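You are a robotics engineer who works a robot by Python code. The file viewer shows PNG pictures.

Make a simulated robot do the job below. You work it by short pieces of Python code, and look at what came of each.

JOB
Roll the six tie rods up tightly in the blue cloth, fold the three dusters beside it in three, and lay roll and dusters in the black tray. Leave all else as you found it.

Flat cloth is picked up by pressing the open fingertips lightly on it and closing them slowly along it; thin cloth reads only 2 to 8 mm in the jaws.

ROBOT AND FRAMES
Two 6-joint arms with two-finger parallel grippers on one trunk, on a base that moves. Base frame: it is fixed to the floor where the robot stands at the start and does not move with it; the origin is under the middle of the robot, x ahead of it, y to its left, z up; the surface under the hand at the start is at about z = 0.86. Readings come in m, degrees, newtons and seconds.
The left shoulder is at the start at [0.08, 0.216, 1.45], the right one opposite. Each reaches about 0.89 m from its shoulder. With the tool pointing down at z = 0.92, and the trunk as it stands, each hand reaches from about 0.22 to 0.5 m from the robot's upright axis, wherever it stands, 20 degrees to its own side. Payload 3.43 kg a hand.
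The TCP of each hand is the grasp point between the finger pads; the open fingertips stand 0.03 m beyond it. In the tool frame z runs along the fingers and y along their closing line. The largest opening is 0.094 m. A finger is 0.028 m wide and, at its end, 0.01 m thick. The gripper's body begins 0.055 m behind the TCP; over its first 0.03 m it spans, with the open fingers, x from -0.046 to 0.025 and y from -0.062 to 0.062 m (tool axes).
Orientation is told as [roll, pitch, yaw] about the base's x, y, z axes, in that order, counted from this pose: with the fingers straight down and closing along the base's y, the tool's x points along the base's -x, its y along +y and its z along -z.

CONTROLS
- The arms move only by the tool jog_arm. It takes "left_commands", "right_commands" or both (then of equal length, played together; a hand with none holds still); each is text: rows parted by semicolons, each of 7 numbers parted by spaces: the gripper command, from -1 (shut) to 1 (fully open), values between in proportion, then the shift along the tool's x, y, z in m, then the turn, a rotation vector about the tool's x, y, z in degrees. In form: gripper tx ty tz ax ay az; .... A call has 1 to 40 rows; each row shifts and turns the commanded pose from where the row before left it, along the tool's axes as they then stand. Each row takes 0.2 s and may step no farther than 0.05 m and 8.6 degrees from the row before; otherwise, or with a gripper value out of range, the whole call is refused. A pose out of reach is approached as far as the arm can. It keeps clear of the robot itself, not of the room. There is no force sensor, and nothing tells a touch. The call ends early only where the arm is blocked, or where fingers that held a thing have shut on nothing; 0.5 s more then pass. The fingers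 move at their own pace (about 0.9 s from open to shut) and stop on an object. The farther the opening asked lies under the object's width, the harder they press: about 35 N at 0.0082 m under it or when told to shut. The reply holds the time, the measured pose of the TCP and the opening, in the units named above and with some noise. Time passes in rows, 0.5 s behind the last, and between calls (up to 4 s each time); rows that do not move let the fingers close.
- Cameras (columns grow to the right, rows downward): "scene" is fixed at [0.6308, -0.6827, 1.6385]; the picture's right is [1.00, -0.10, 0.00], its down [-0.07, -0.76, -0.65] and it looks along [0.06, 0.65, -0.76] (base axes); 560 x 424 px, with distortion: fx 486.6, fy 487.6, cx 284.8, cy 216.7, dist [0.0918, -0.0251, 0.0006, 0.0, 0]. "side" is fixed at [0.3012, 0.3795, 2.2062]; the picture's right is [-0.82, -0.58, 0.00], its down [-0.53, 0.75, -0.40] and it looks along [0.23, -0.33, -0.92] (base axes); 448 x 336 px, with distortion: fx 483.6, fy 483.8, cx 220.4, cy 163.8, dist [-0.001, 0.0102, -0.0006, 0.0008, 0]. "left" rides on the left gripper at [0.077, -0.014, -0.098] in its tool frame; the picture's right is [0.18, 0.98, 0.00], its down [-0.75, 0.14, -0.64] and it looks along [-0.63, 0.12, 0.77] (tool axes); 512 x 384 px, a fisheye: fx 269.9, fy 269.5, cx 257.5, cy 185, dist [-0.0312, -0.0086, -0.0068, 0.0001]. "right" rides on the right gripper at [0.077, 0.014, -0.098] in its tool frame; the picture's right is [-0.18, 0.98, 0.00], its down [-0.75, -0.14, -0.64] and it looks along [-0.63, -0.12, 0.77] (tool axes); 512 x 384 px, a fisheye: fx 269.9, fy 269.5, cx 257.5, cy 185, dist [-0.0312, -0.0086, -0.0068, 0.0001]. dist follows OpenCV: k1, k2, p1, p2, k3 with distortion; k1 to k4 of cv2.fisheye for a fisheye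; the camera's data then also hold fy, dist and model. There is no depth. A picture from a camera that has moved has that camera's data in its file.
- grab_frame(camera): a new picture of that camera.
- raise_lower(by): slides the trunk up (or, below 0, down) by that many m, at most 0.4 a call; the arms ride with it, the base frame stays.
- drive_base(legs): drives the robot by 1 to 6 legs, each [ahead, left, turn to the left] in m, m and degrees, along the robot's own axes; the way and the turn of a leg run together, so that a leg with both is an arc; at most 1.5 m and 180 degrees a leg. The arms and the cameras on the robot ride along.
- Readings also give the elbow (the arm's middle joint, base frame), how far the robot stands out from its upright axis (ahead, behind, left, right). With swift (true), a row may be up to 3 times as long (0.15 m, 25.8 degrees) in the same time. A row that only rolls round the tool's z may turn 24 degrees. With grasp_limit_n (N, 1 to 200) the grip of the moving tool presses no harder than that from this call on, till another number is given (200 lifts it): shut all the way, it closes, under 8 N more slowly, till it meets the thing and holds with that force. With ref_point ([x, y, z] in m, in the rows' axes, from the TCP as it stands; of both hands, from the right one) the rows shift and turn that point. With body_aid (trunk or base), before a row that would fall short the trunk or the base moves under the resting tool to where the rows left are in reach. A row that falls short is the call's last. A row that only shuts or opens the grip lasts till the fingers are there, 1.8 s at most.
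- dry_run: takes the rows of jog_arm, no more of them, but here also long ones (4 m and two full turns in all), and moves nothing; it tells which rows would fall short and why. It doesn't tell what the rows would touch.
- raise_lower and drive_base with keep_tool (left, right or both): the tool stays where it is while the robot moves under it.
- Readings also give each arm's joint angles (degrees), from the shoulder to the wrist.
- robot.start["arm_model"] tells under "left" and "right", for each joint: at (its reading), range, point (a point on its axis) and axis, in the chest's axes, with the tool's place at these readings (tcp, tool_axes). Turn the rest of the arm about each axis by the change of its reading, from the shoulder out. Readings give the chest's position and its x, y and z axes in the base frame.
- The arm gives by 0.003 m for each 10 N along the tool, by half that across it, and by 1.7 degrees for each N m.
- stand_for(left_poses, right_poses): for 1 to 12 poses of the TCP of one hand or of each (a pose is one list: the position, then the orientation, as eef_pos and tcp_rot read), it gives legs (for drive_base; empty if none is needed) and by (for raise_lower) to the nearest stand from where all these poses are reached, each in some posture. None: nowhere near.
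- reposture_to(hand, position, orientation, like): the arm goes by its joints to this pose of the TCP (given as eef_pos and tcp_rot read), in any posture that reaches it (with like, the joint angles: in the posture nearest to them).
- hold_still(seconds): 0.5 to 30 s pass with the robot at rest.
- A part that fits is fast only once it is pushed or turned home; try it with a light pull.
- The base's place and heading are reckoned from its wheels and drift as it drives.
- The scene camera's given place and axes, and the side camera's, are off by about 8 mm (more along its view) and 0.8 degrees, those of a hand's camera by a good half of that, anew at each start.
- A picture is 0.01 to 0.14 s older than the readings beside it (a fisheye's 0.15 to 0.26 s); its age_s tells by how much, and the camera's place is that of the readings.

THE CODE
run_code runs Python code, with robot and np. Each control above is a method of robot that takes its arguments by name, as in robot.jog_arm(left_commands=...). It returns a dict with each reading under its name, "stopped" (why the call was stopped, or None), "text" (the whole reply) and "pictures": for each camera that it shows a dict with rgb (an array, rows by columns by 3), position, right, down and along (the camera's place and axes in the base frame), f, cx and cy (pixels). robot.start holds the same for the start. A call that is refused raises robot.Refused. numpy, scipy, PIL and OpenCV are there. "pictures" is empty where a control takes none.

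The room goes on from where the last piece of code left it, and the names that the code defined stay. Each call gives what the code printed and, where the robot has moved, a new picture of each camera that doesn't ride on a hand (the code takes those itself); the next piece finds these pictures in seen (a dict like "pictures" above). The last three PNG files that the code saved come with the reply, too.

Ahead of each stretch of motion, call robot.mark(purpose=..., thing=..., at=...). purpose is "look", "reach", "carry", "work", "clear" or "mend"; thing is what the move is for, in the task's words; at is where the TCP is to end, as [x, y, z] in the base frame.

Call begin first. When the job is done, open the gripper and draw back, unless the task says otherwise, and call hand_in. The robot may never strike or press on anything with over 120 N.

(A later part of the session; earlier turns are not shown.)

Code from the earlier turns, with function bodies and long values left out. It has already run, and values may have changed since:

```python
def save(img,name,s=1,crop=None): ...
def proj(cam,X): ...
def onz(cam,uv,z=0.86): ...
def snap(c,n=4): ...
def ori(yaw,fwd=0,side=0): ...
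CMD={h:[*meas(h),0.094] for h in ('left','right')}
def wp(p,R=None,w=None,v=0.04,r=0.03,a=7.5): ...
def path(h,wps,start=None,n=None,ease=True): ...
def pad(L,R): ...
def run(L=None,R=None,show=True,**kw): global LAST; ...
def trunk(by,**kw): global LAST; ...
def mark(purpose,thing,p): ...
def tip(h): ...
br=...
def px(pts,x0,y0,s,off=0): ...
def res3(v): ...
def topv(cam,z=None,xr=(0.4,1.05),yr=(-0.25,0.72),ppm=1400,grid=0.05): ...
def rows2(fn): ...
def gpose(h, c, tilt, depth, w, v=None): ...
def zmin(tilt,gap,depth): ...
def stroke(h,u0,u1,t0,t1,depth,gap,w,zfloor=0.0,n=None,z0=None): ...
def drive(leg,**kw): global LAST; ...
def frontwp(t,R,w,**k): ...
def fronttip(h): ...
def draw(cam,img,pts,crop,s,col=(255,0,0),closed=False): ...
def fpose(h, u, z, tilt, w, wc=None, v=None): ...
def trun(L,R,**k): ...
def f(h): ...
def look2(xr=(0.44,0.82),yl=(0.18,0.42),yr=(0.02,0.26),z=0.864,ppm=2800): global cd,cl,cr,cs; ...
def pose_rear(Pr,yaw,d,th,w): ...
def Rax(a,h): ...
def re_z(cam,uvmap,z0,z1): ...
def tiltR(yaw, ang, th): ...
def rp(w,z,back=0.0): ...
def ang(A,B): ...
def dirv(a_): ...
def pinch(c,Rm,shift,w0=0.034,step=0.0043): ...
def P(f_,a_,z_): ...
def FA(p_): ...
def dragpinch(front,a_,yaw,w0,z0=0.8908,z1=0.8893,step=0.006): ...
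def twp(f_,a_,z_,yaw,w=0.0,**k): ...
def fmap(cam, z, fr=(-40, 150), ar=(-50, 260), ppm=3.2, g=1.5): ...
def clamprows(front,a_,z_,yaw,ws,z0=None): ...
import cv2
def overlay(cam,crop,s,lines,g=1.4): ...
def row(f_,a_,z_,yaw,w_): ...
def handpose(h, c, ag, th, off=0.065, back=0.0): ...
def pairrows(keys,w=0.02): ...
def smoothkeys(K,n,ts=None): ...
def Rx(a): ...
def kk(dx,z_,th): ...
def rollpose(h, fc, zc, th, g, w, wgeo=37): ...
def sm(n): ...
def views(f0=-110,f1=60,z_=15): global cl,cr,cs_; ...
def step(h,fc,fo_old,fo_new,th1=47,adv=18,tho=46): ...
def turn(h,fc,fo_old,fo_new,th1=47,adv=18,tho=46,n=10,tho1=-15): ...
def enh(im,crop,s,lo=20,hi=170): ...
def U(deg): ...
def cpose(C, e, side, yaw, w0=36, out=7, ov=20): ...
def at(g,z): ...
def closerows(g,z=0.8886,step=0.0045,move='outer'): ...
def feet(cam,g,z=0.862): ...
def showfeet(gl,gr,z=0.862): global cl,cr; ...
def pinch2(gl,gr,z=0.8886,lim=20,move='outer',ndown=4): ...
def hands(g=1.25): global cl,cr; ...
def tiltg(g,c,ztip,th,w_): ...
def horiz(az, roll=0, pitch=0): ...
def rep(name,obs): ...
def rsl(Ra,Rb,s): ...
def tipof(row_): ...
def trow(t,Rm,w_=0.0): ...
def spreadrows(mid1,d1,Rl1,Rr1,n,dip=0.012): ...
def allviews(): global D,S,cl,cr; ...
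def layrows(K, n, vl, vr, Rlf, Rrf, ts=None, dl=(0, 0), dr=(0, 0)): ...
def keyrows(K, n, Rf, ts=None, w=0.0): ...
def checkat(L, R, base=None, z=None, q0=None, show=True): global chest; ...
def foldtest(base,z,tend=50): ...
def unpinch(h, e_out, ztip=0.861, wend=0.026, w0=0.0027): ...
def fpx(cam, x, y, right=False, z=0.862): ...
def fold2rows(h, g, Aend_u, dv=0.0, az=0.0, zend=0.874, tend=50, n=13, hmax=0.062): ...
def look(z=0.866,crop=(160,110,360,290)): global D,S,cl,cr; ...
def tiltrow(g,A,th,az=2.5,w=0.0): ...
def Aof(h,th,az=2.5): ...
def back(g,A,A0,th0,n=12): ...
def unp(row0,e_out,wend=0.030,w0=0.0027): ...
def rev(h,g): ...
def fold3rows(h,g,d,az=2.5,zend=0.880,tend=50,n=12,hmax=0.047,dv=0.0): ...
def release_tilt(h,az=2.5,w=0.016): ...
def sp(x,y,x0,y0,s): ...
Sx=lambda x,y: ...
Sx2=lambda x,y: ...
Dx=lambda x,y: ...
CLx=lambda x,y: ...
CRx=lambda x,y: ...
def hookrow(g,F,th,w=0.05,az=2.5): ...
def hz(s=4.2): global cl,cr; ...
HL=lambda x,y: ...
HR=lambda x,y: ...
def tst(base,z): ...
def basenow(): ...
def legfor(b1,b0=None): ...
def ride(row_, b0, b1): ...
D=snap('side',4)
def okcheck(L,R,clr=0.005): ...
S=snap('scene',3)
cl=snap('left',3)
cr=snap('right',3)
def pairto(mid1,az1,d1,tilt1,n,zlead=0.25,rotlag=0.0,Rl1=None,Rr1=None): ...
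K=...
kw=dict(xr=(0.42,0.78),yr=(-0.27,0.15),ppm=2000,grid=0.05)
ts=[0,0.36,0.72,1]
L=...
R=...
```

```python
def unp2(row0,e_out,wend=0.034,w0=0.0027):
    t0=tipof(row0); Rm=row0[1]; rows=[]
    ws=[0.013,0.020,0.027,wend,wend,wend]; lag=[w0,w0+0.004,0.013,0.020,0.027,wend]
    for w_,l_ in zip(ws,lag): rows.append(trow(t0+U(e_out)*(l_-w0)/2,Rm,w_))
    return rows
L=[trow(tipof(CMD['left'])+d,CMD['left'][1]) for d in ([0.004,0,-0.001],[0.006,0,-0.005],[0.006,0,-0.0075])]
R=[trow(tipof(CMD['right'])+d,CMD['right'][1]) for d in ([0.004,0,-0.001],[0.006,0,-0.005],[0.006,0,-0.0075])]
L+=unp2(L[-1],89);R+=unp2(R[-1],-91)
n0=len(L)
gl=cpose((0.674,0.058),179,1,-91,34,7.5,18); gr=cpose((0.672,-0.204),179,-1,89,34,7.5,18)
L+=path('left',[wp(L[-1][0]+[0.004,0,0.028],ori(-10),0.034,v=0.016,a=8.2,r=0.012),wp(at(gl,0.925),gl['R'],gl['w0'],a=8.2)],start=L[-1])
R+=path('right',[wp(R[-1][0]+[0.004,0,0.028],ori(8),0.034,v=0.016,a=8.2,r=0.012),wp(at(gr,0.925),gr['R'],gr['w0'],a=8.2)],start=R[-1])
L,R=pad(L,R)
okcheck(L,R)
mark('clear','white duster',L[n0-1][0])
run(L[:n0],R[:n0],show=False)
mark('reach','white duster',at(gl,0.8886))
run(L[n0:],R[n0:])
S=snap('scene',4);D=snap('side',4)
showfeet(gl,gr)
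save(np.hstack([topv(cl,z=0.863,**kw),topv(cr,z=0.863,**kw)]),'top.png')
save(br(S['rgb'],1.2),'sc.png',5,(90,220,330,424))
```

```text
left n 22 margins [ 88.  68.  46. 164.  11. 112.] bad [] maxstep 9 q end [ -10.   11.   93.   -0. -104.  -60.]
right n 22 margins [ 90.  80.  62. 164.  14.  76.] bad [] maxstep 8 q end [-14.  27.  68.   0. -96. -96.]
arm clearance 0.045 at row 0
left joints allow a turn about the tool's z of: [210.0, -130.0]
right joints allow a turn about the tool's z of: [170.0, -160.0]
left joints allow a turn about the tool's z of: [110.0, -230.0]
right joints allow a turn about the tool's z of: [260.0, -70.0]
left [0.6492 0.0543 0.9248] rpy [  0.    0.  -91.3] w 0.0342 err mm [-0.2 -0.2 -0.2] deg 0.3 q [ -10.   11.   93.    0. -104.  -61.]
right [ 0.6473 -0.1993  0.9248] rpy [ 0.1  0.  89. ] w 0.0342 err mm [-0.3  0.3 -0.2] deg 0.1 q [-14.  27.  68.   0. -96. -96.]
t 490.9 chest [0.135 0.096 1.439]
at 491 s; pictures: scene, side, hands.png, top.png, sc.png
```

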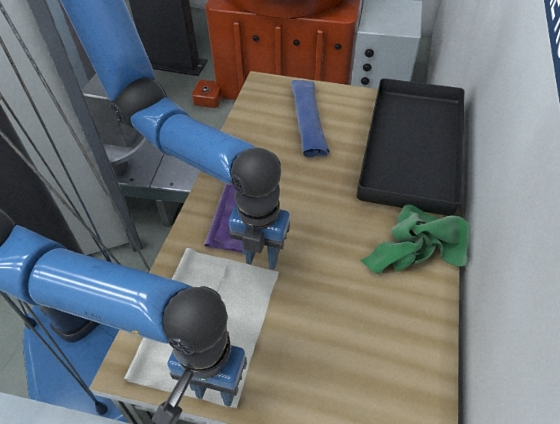

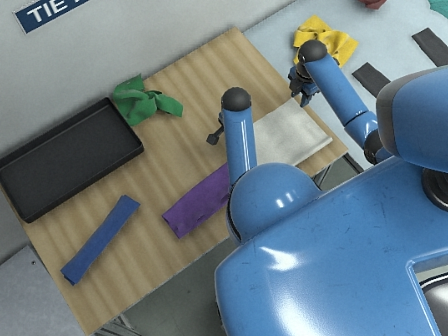

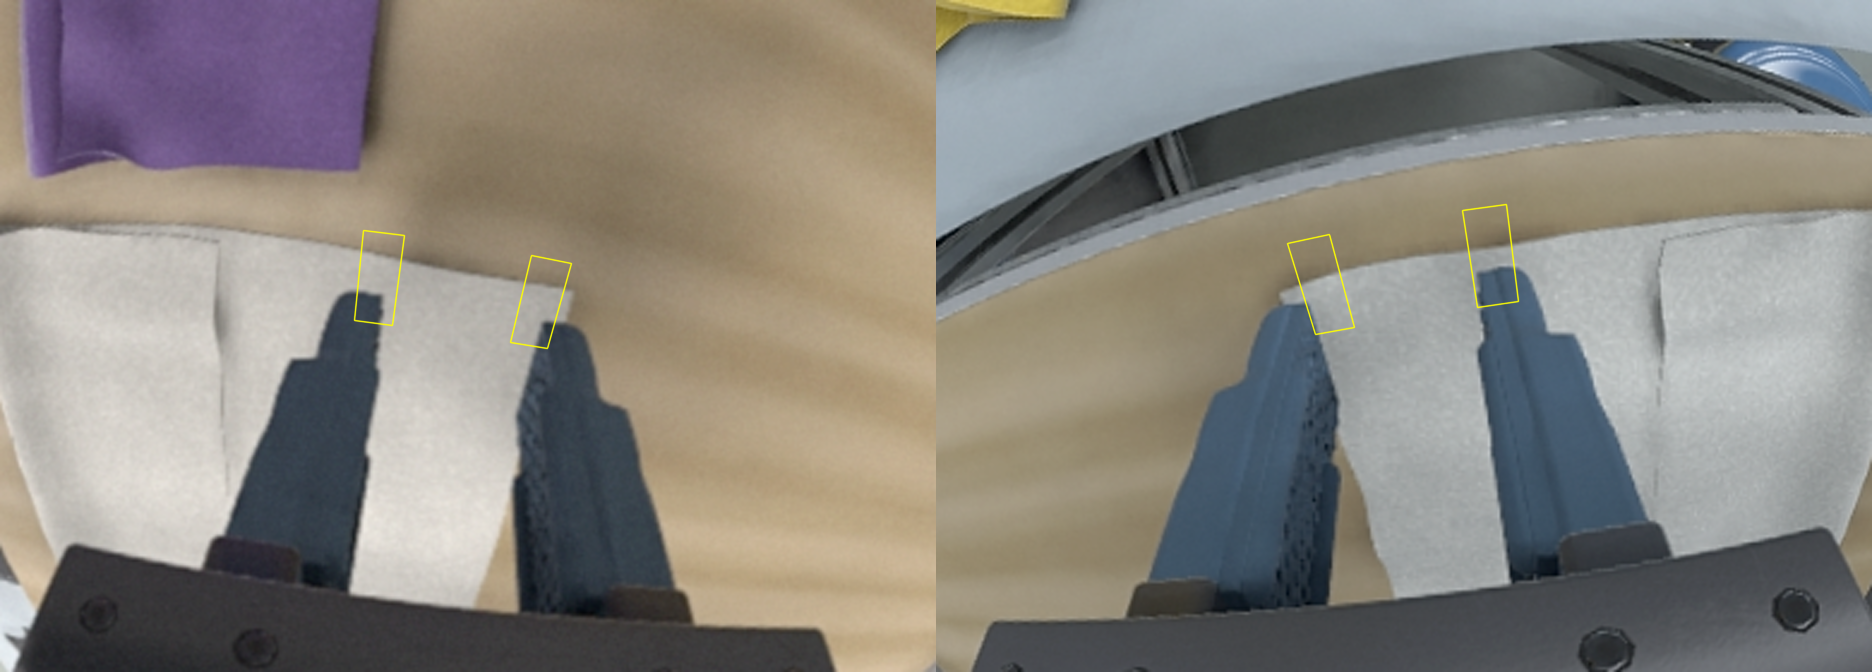

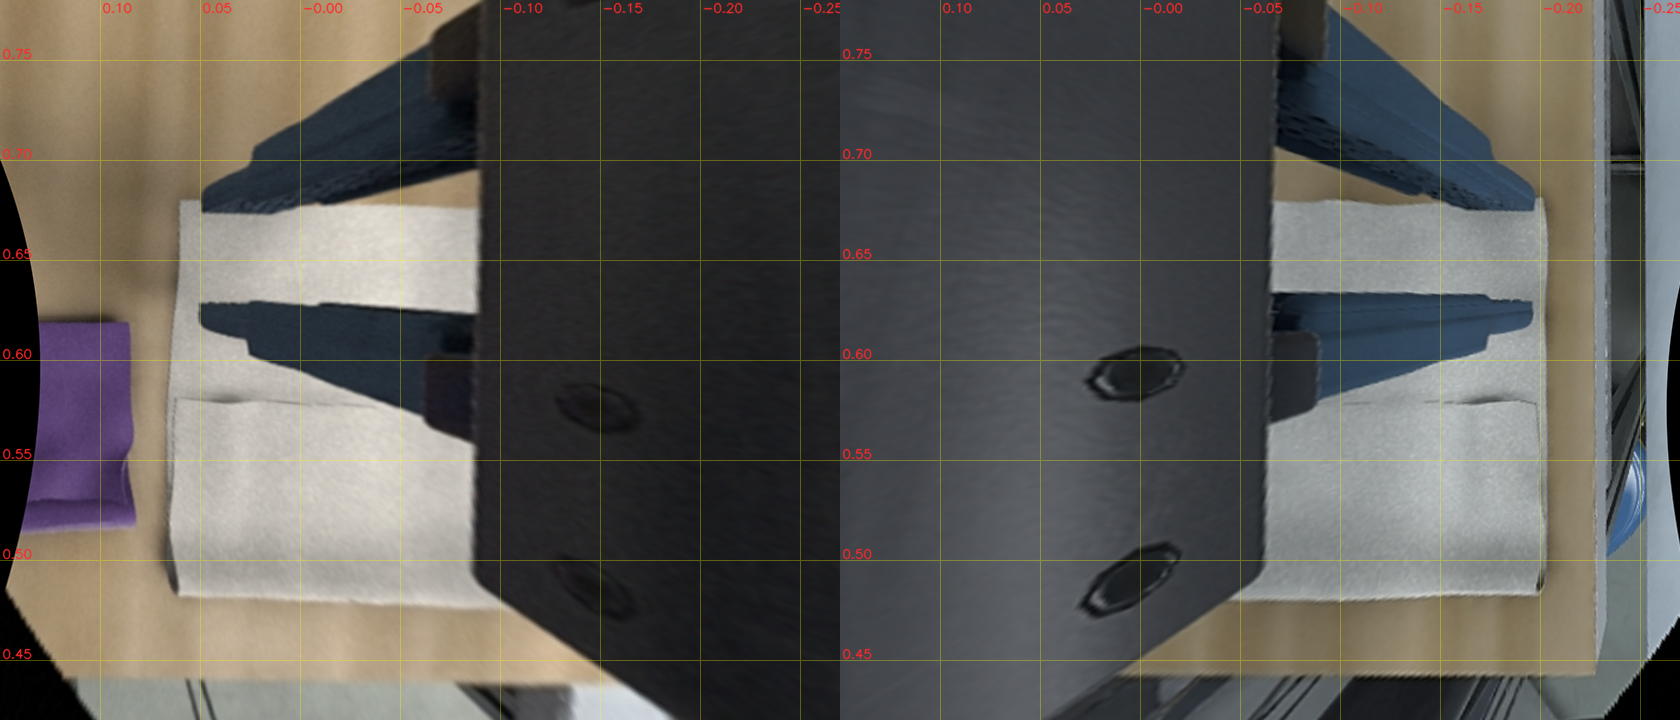

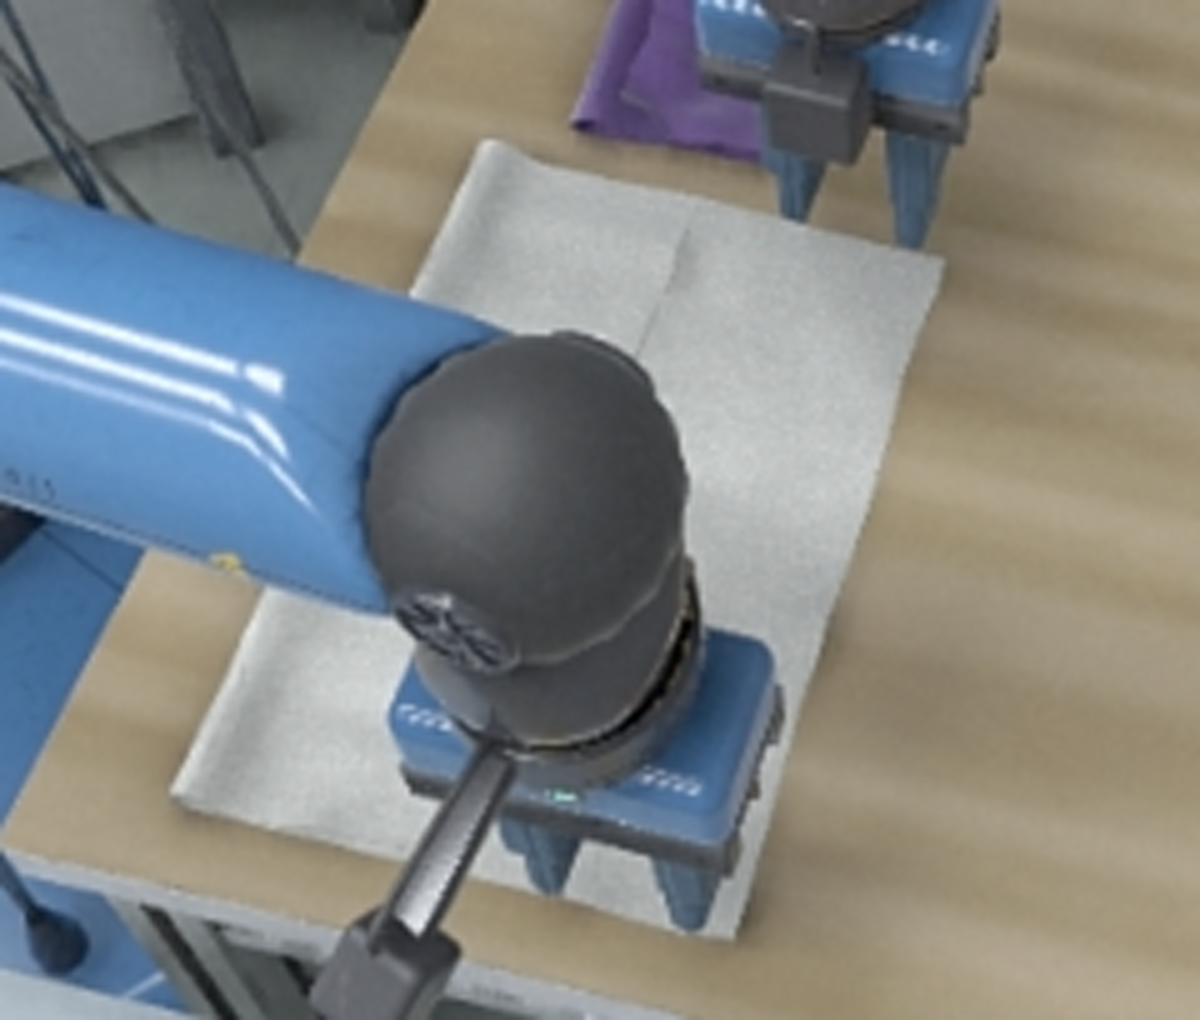

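```python
print(fpx(cl,574,290).round(4),fpx(cr,1280,291,True).round(4))
gl=cpose((0.680,0.060),179.5,1,-90.5,34,7.5,18); gr=cpose((0.6785,-0.2025),179.5,-1,89.5,34,7.5,18)
mark('reach','white duster',at(gl,0.8886))
pinch2(gl,gr,0.8886,20,'outer',3)
look(0.863,(90,220,330,424))
save(np.hstack([topv(cl,z=0.863,**kw),topv(cr,z=0.863,**kw)]),'top2.png')
```

```text
[0.6803 0.0601 0.862 ] [ 0.6814 -0.2013  0.862 ]
left joints allow a turn about the tool's z of: [110.0, -230.0]
right joints allow a turn about the tool's z of: [260.0, -70.0]
left [0.6409 0.0556 0.8916] rpy [  0.2  -0.6 -90.8] w 0.0015 err mm [ 1.  -0.7  3. ] deg 0.7 q [-10.   9.  90.   0. -98. -60.]
right [ 0.6386 -0.1971  0.8914] rpy [-0.2 -0.2 89.5] w 0.0019 err mm [0.1 1.1 2.8] deg 0.3 q [-14.  26.  65.   0. -90. -97.]
t 494.5 chest [0.134 0.096 1.439]
at 495 s; pictures: scene, side, hands.png, sc.png, top2.png
```

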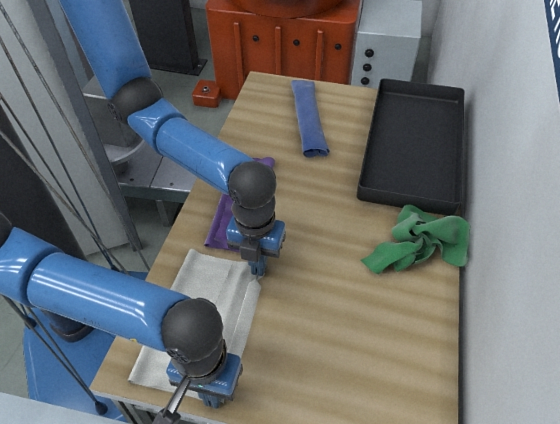

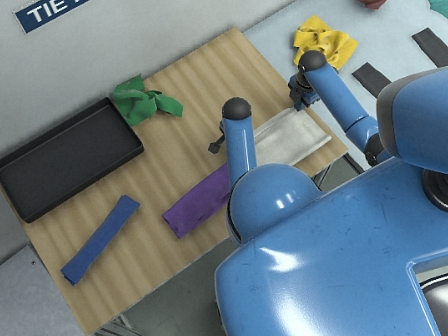

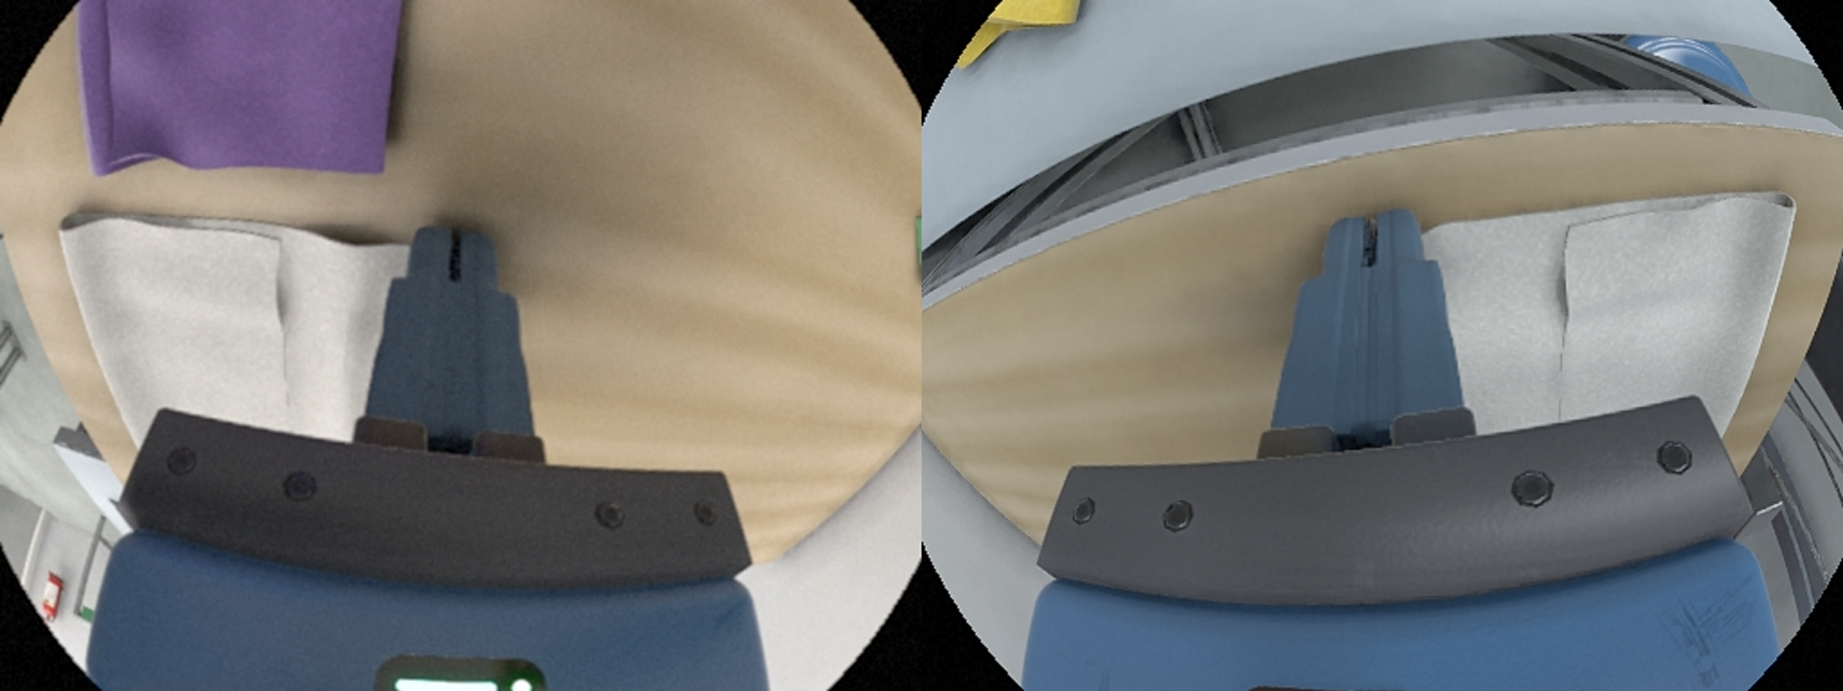

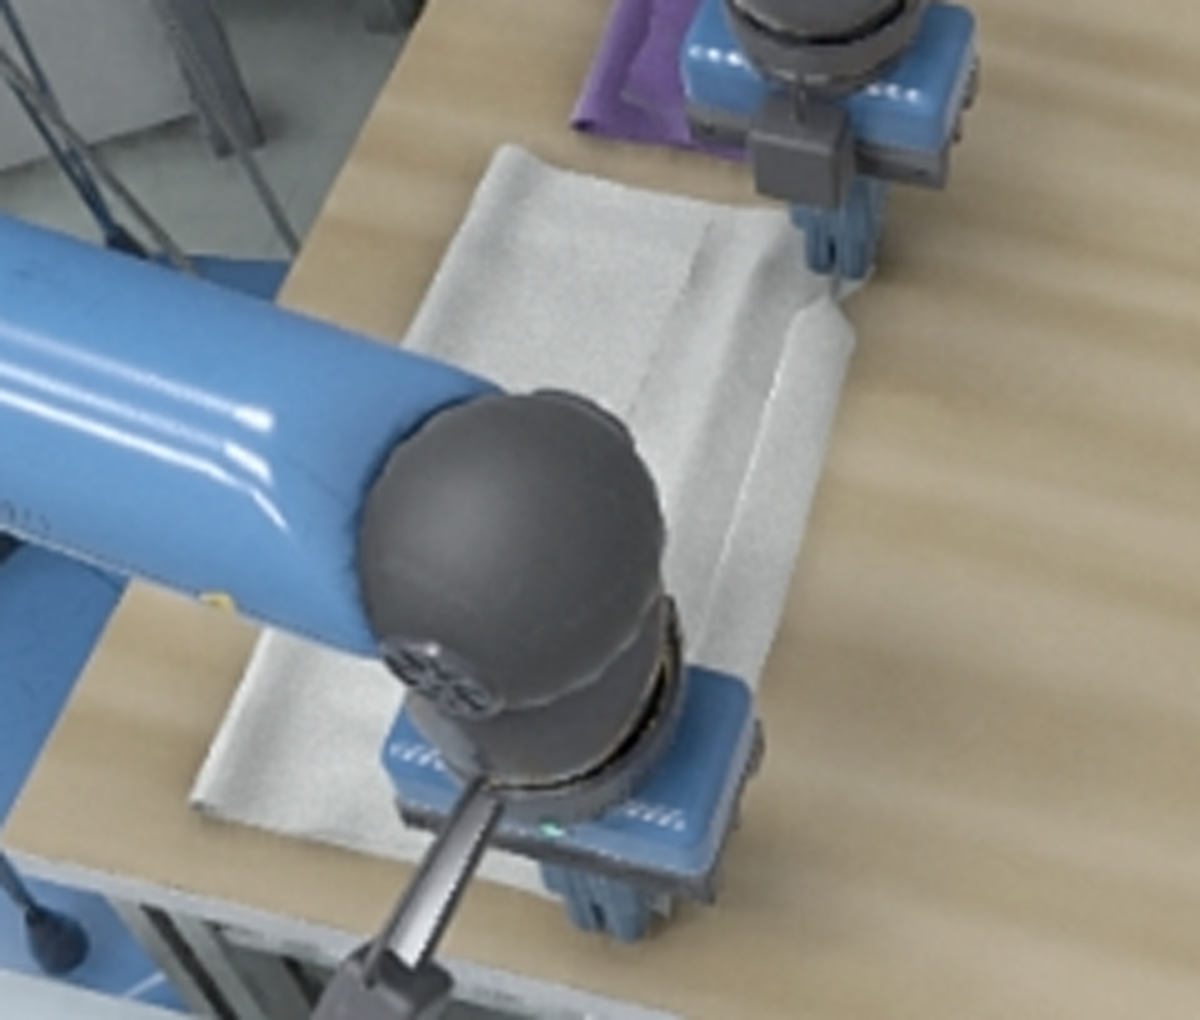

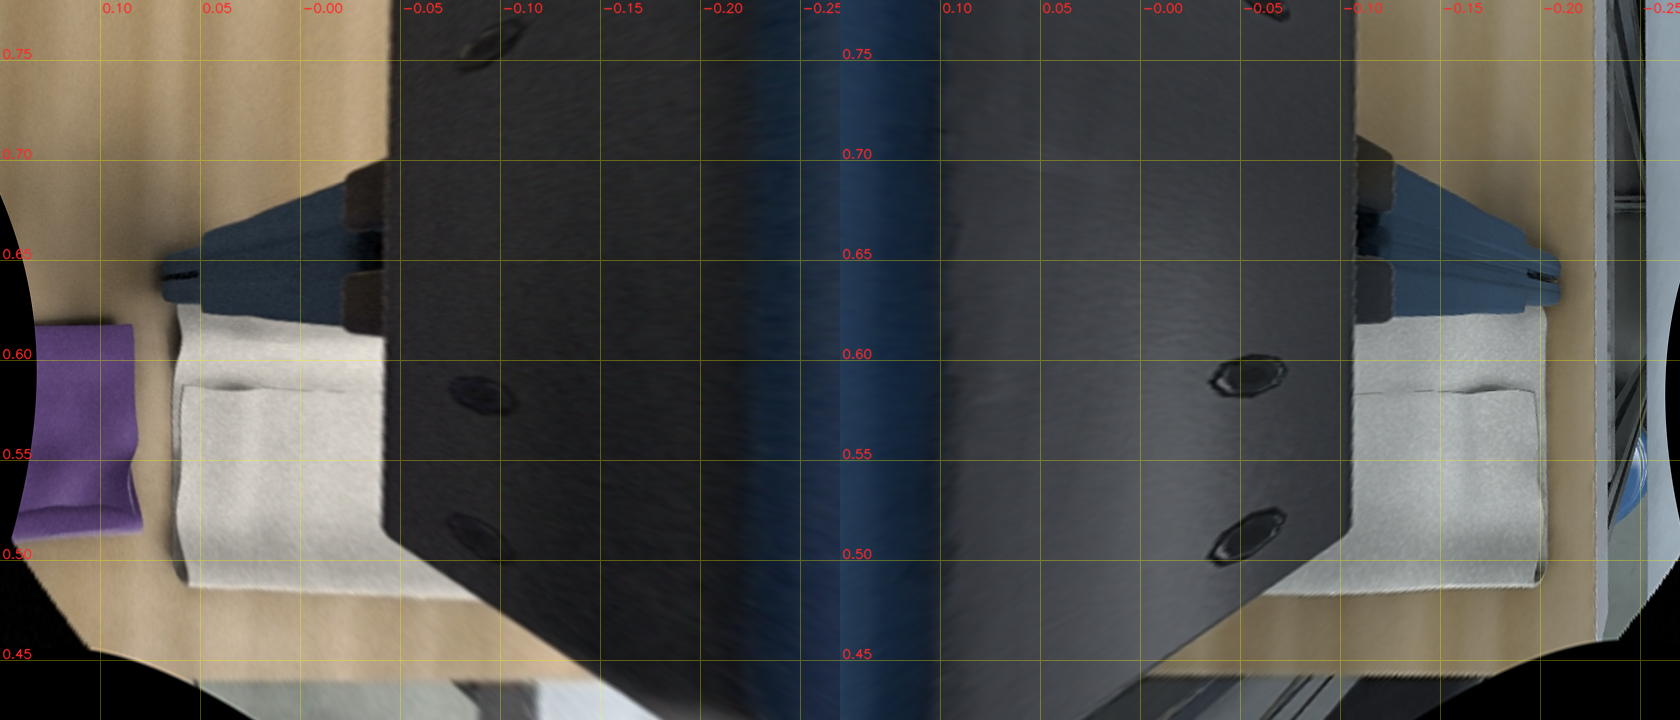

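```python
L=fold3rows('left',gl,0.094,az=-0.5);R=fold3rows('right',gr,0.094,az=-0.5)
okcheck(L,R)
mark('work','white duster',L[-1][0])
trun(L,R); look(0.866,(90,220,330,424))
```

```text
left n 12 margins [ 59.  46.  32. 115.  16. 113.] bad [] maxstep 8 q end [-48. -20. 107. -49. -72. -11.]
right n 12 margins [ 93.  48.  39. 147.  22.  59.] bad [] maxstep 9 q end [  -6.  -18.  105.   17.  -40. -113.]
arm clearance 0.143 at row 11
left joints allow a turn about the tool's z of: [160.0, -180.0]
right joints allow a turn about the tool's z of: [280.0, -60.0]
left [0.5218 0.0574 0.9005] rpy [ 50.1  -0.1 -90.7] w 0.0015 err mm [-1.2  0.   1.2] deg 0.3 q [-49. -20. 107. -49. -72. -11.]
right [ 0.5207 -0.1965  0.9002] rpy [-49.8  -0.2  89.7] w 0.0019 err mm [-0.9  0.6  0.9] deg 0.3 q [  -6.  -18.  105.   18.  -40. -113.]
t 497.3 chest [0.135 0.096 1.439]
at 497 s; pictures: scene, side, top.png, hands.png, sc.png
```

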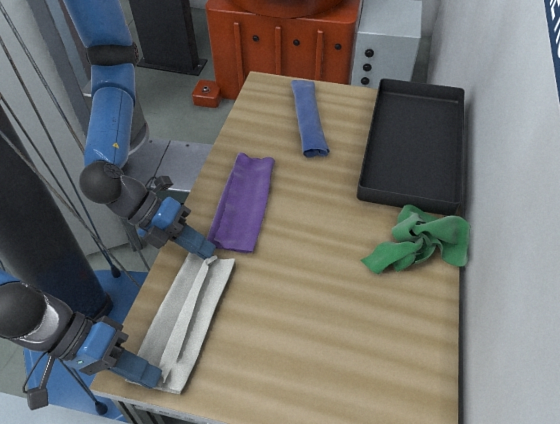

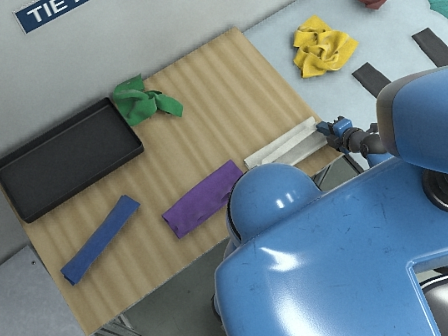

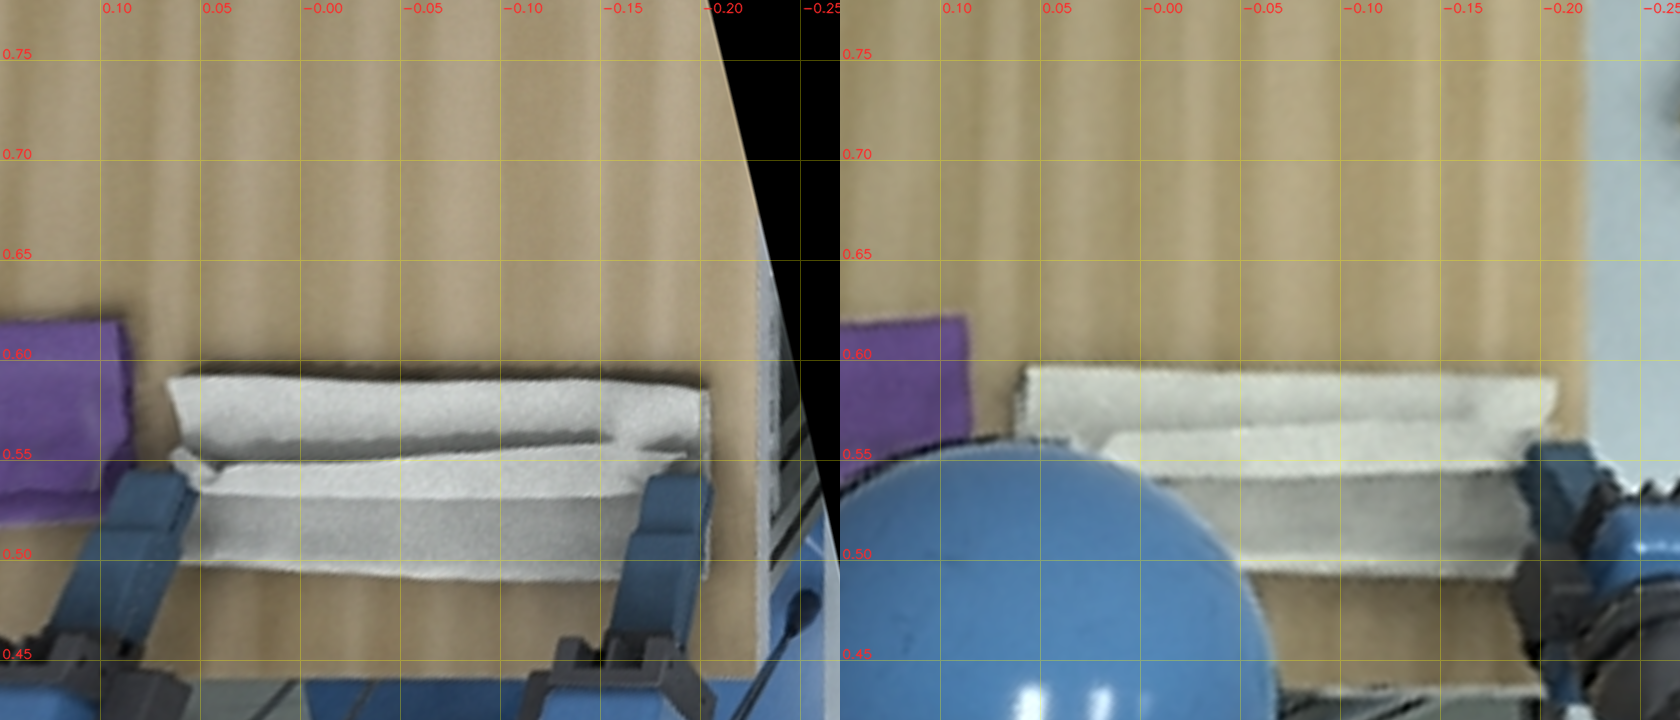

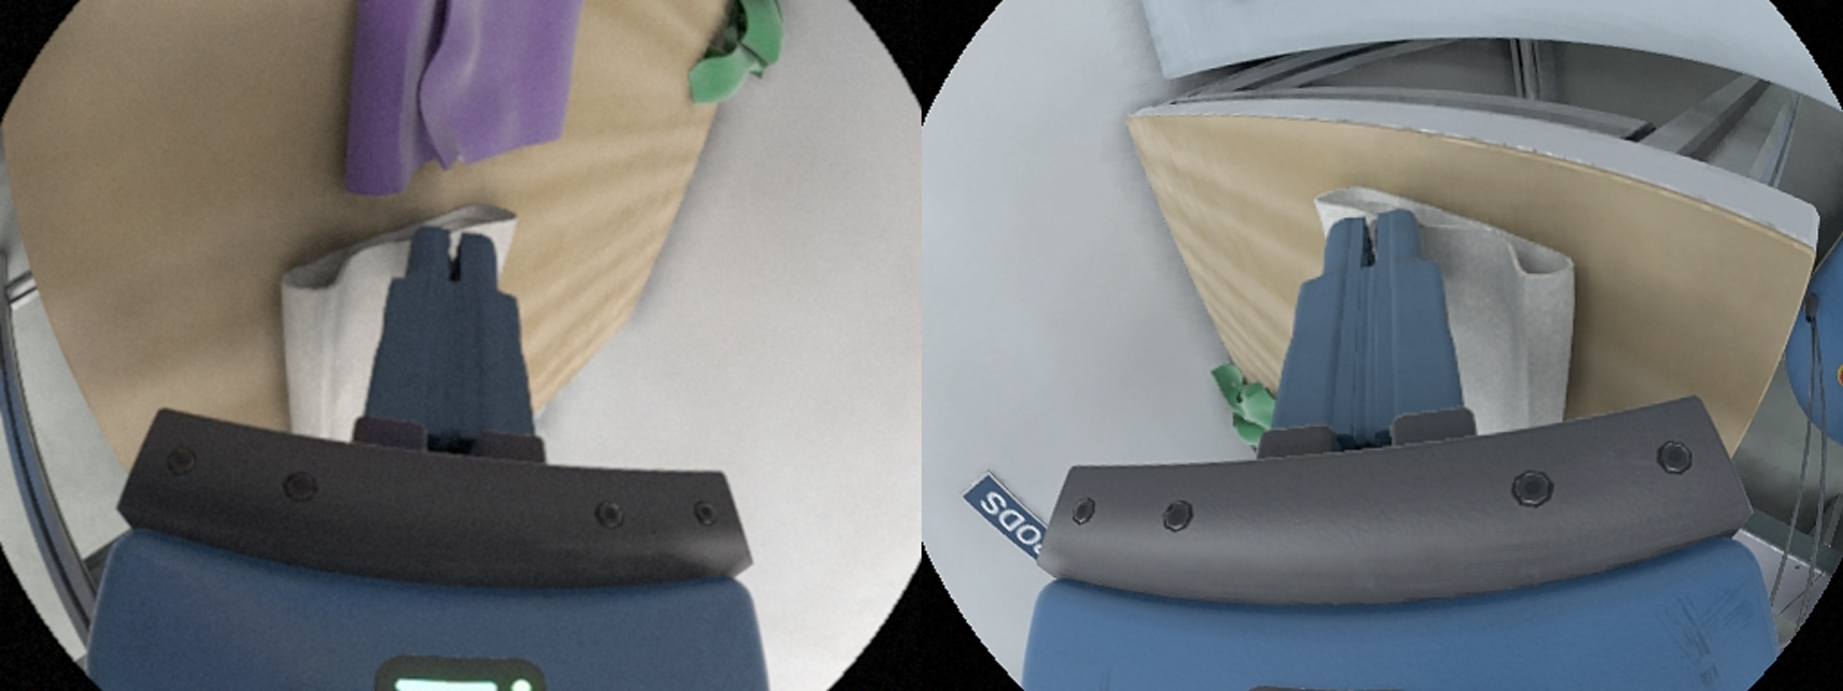

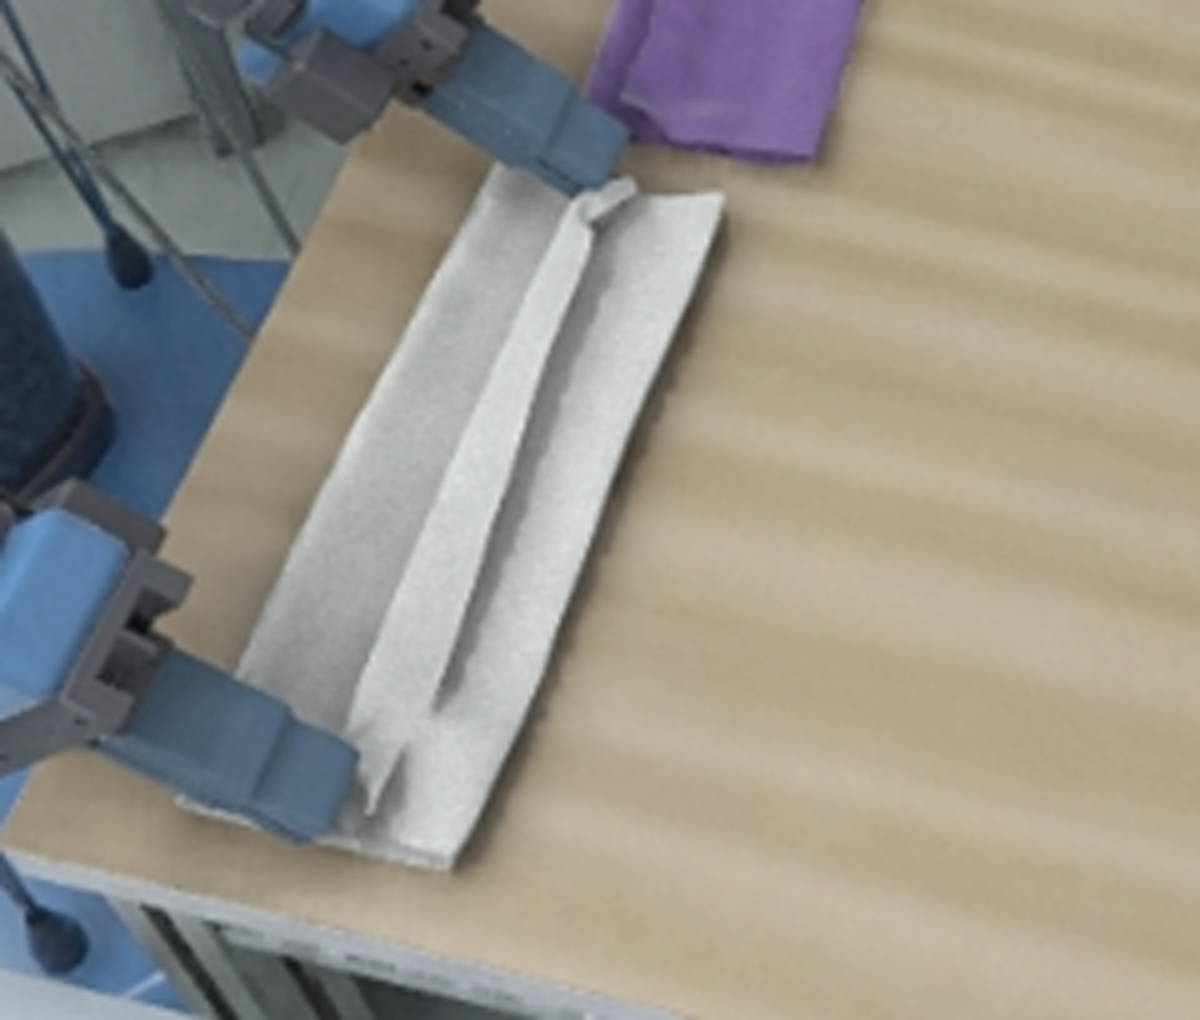

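```python
L=release_tilt('left',-0.5)[:6];R=release_tilt('right',-0.5)[:6]
okcheck(L,R)
mark('clear','white duster',L[-1][0])
trun(L,R,show=False)
trunk(0.06)
S=snap('scene',6); D=snap('side',4); cl0=snap('left',3); cr0=snap('right',3)
save(np.hstack([cv2.resize(br(c['rgb'],g_)[20:220,150:370],None,fx=4.2,fy=4.2,interpolation=cv2.INTER_CUBIC) for c,g_ in ((cl0,1.1),(cr0,1.25))]),'hands.png')
save(enh(S['rgb'],(110,235,260,405),7,70,235),'sc.png')
save(np.hstack([topv(S,z=0.87,**kw),topv(D,z=0.87,**kw)]),'top.png')
```

```text
left n 6 margins [ 49.  44.  35. 115.  34. 160.] bad [] maxstep 4 q end [-58. -22. 112. -49. -81.  -7.]
right n 6 margins [101.  42.  34. 144.  73.  56.] bad [] maxstep 3 q end [  -4.  -24.  113.   20.  -42. -116.]
arm clearance 0.140 at row 5
left joints allow a turn about the tool's z of: [160.0, -180.0]
right joints allow a turn about the tool's z of: [290.0, -50.0]
left [0.4854 0.0579 0.9786] rpy [ 50.    0.  -90.7] w 0.0156 err mm [-0.1  0.2 -0. ] deg 0.2 q [-58. -22. 112. -50. -81.  -7.]
right [ 0.4838 -0.197   0.9783] rpy [-50.2  -0.3  89.7] w 0.016 err mm [-0.3 -0.2 -0.3] deg 0.4 q [  -3.  -24.  113.   21.  -42. -117.]
t 501.0 chest [0.135 0.096 1.499]
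at 501 s; pictures: scene, side, hands.png, sc.png, top.png
```

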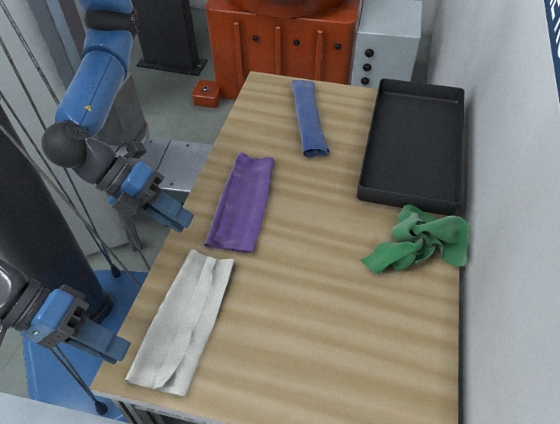

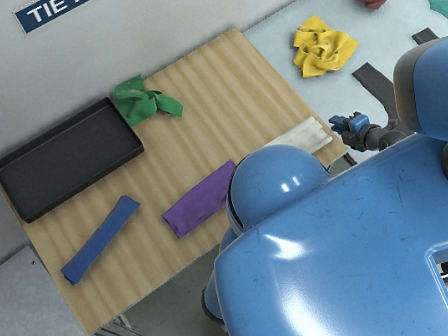

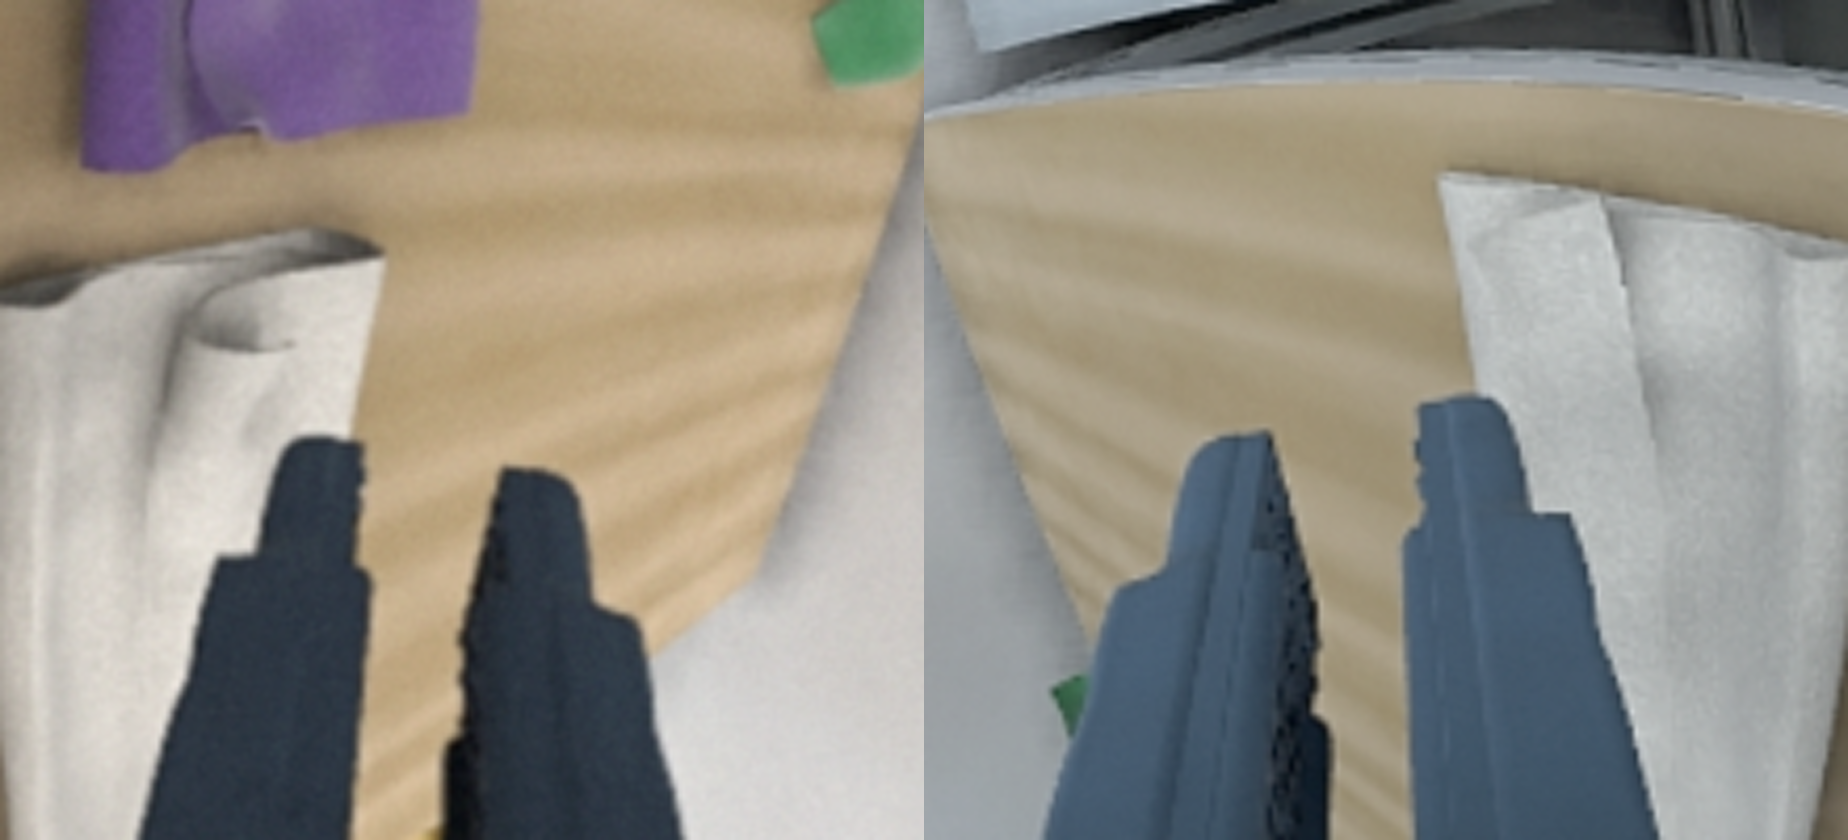

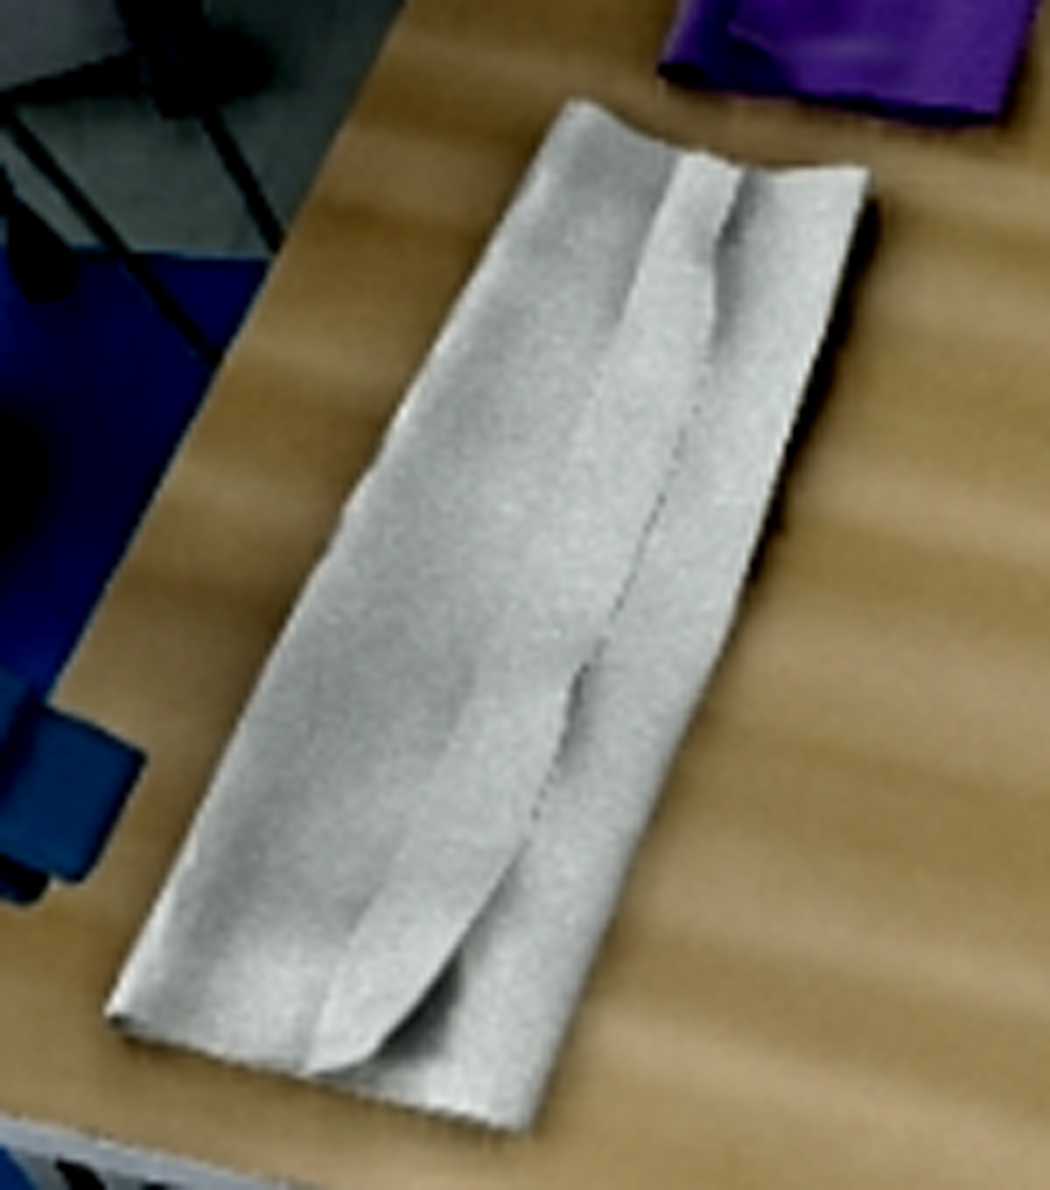

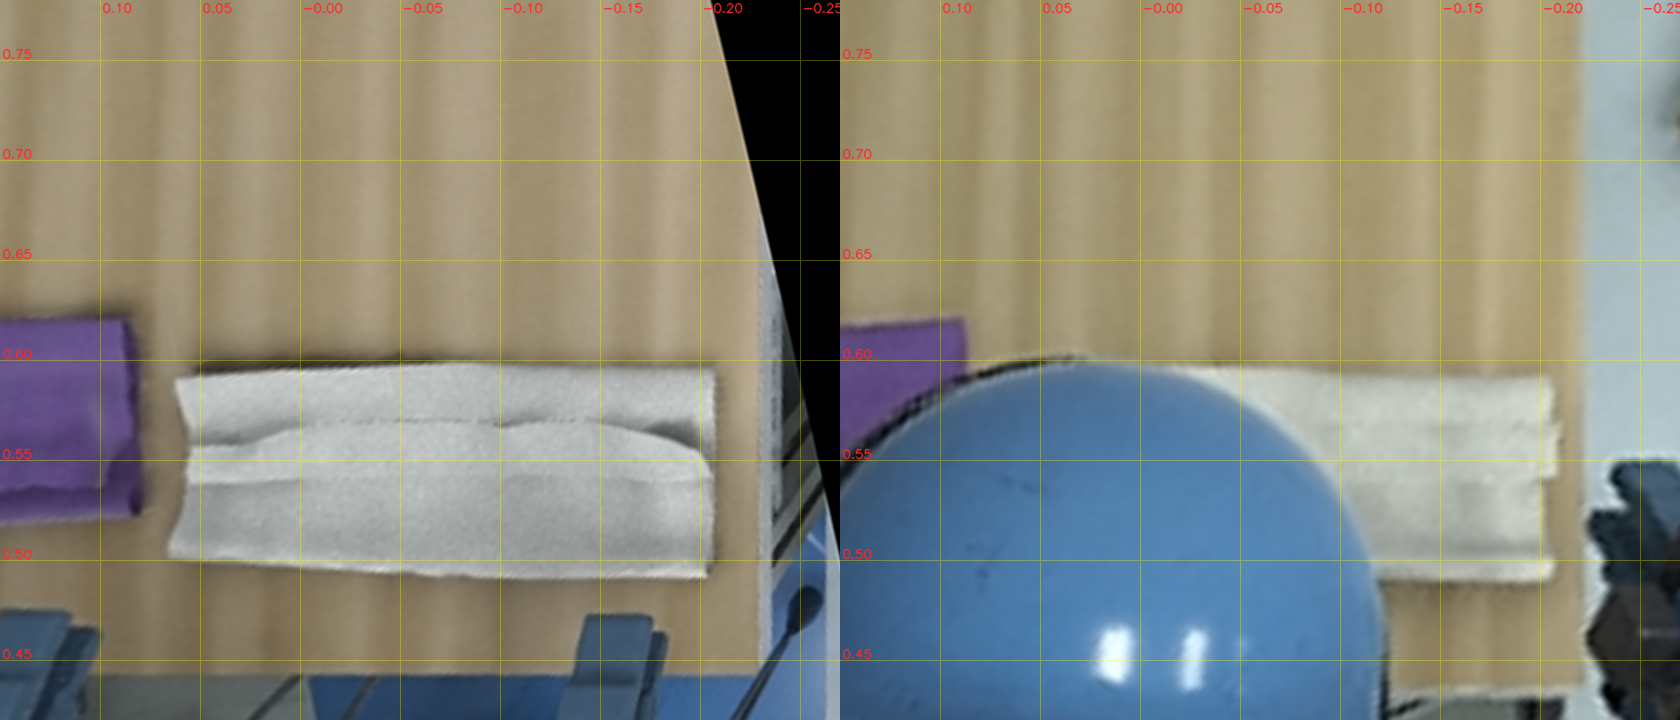

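```python
Fl=np.array([0.569,0.040,0.876]); Fr=np.array([0.571,-0.190,0.876])
hl=hookrow(gl,Fl+[0.005,0,0.022],-14,az=-0.5); hr=hookrow(gr,Fr+[0.005,0,0.022],-16,az=-0.5)
L=path('left',[wp(*hl,a=8.2)],n=10);R=path('right',[wp(*hr,a=8.2)],n=10)
okcheck(L,R)
mark('reach','white duster',hookrow(gl,Fl,-14)[0])
run(L,R)
cl=snap('left',3); cr=snap('right',3)
save(np.hstack([cv2.resize(br(c['rgb'],g_)[40:240,150:370],None,fx=4.2,fy=4.2,interpolation=cv2.INTER_CUBIC) for c,g_ in ((cl,1.05),(cr,1.2))]),'hands.png')
```

```text
left n 10 margins [ 52.  44.  33. 119.   9. 119.] bad [] maxstep 8 q end [ -15.    6.   89.    8. -106.  -53.]
right n 10 margins [ 93.  44.  34. 148.  11.  60.] bad [] maxstep 10 q end [ -14.   22.   66.   -2. -104.  -96.]
arm clearance 0.124 at row 9
left joints allow a turn about the tool's z of: [110.0, -220.0]
right joints allow a turn about the tool's z of: [260.0, -70.0]
left [0.5566 0.0403 0.9334] rpy [-13.9   0.3 -90.7] w 0.0505 err mm [-0.4  0.1  0.2] deg 0.4 q [ -15.    6.   89.    8. -106.  -53.]
right [ 0.5601 -0.1901  0.9342] rpy [16.1 -0.2 89.6] w 0.0509 err mm [-0.2 -0.3  0.5] deg 0.2 q [ -14.   22.   66.   -2. -104.  -96.]
t 504.0 chest [0.135 0.096 1.499]
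at 504 s; pictures: scene, side, hands.png
```

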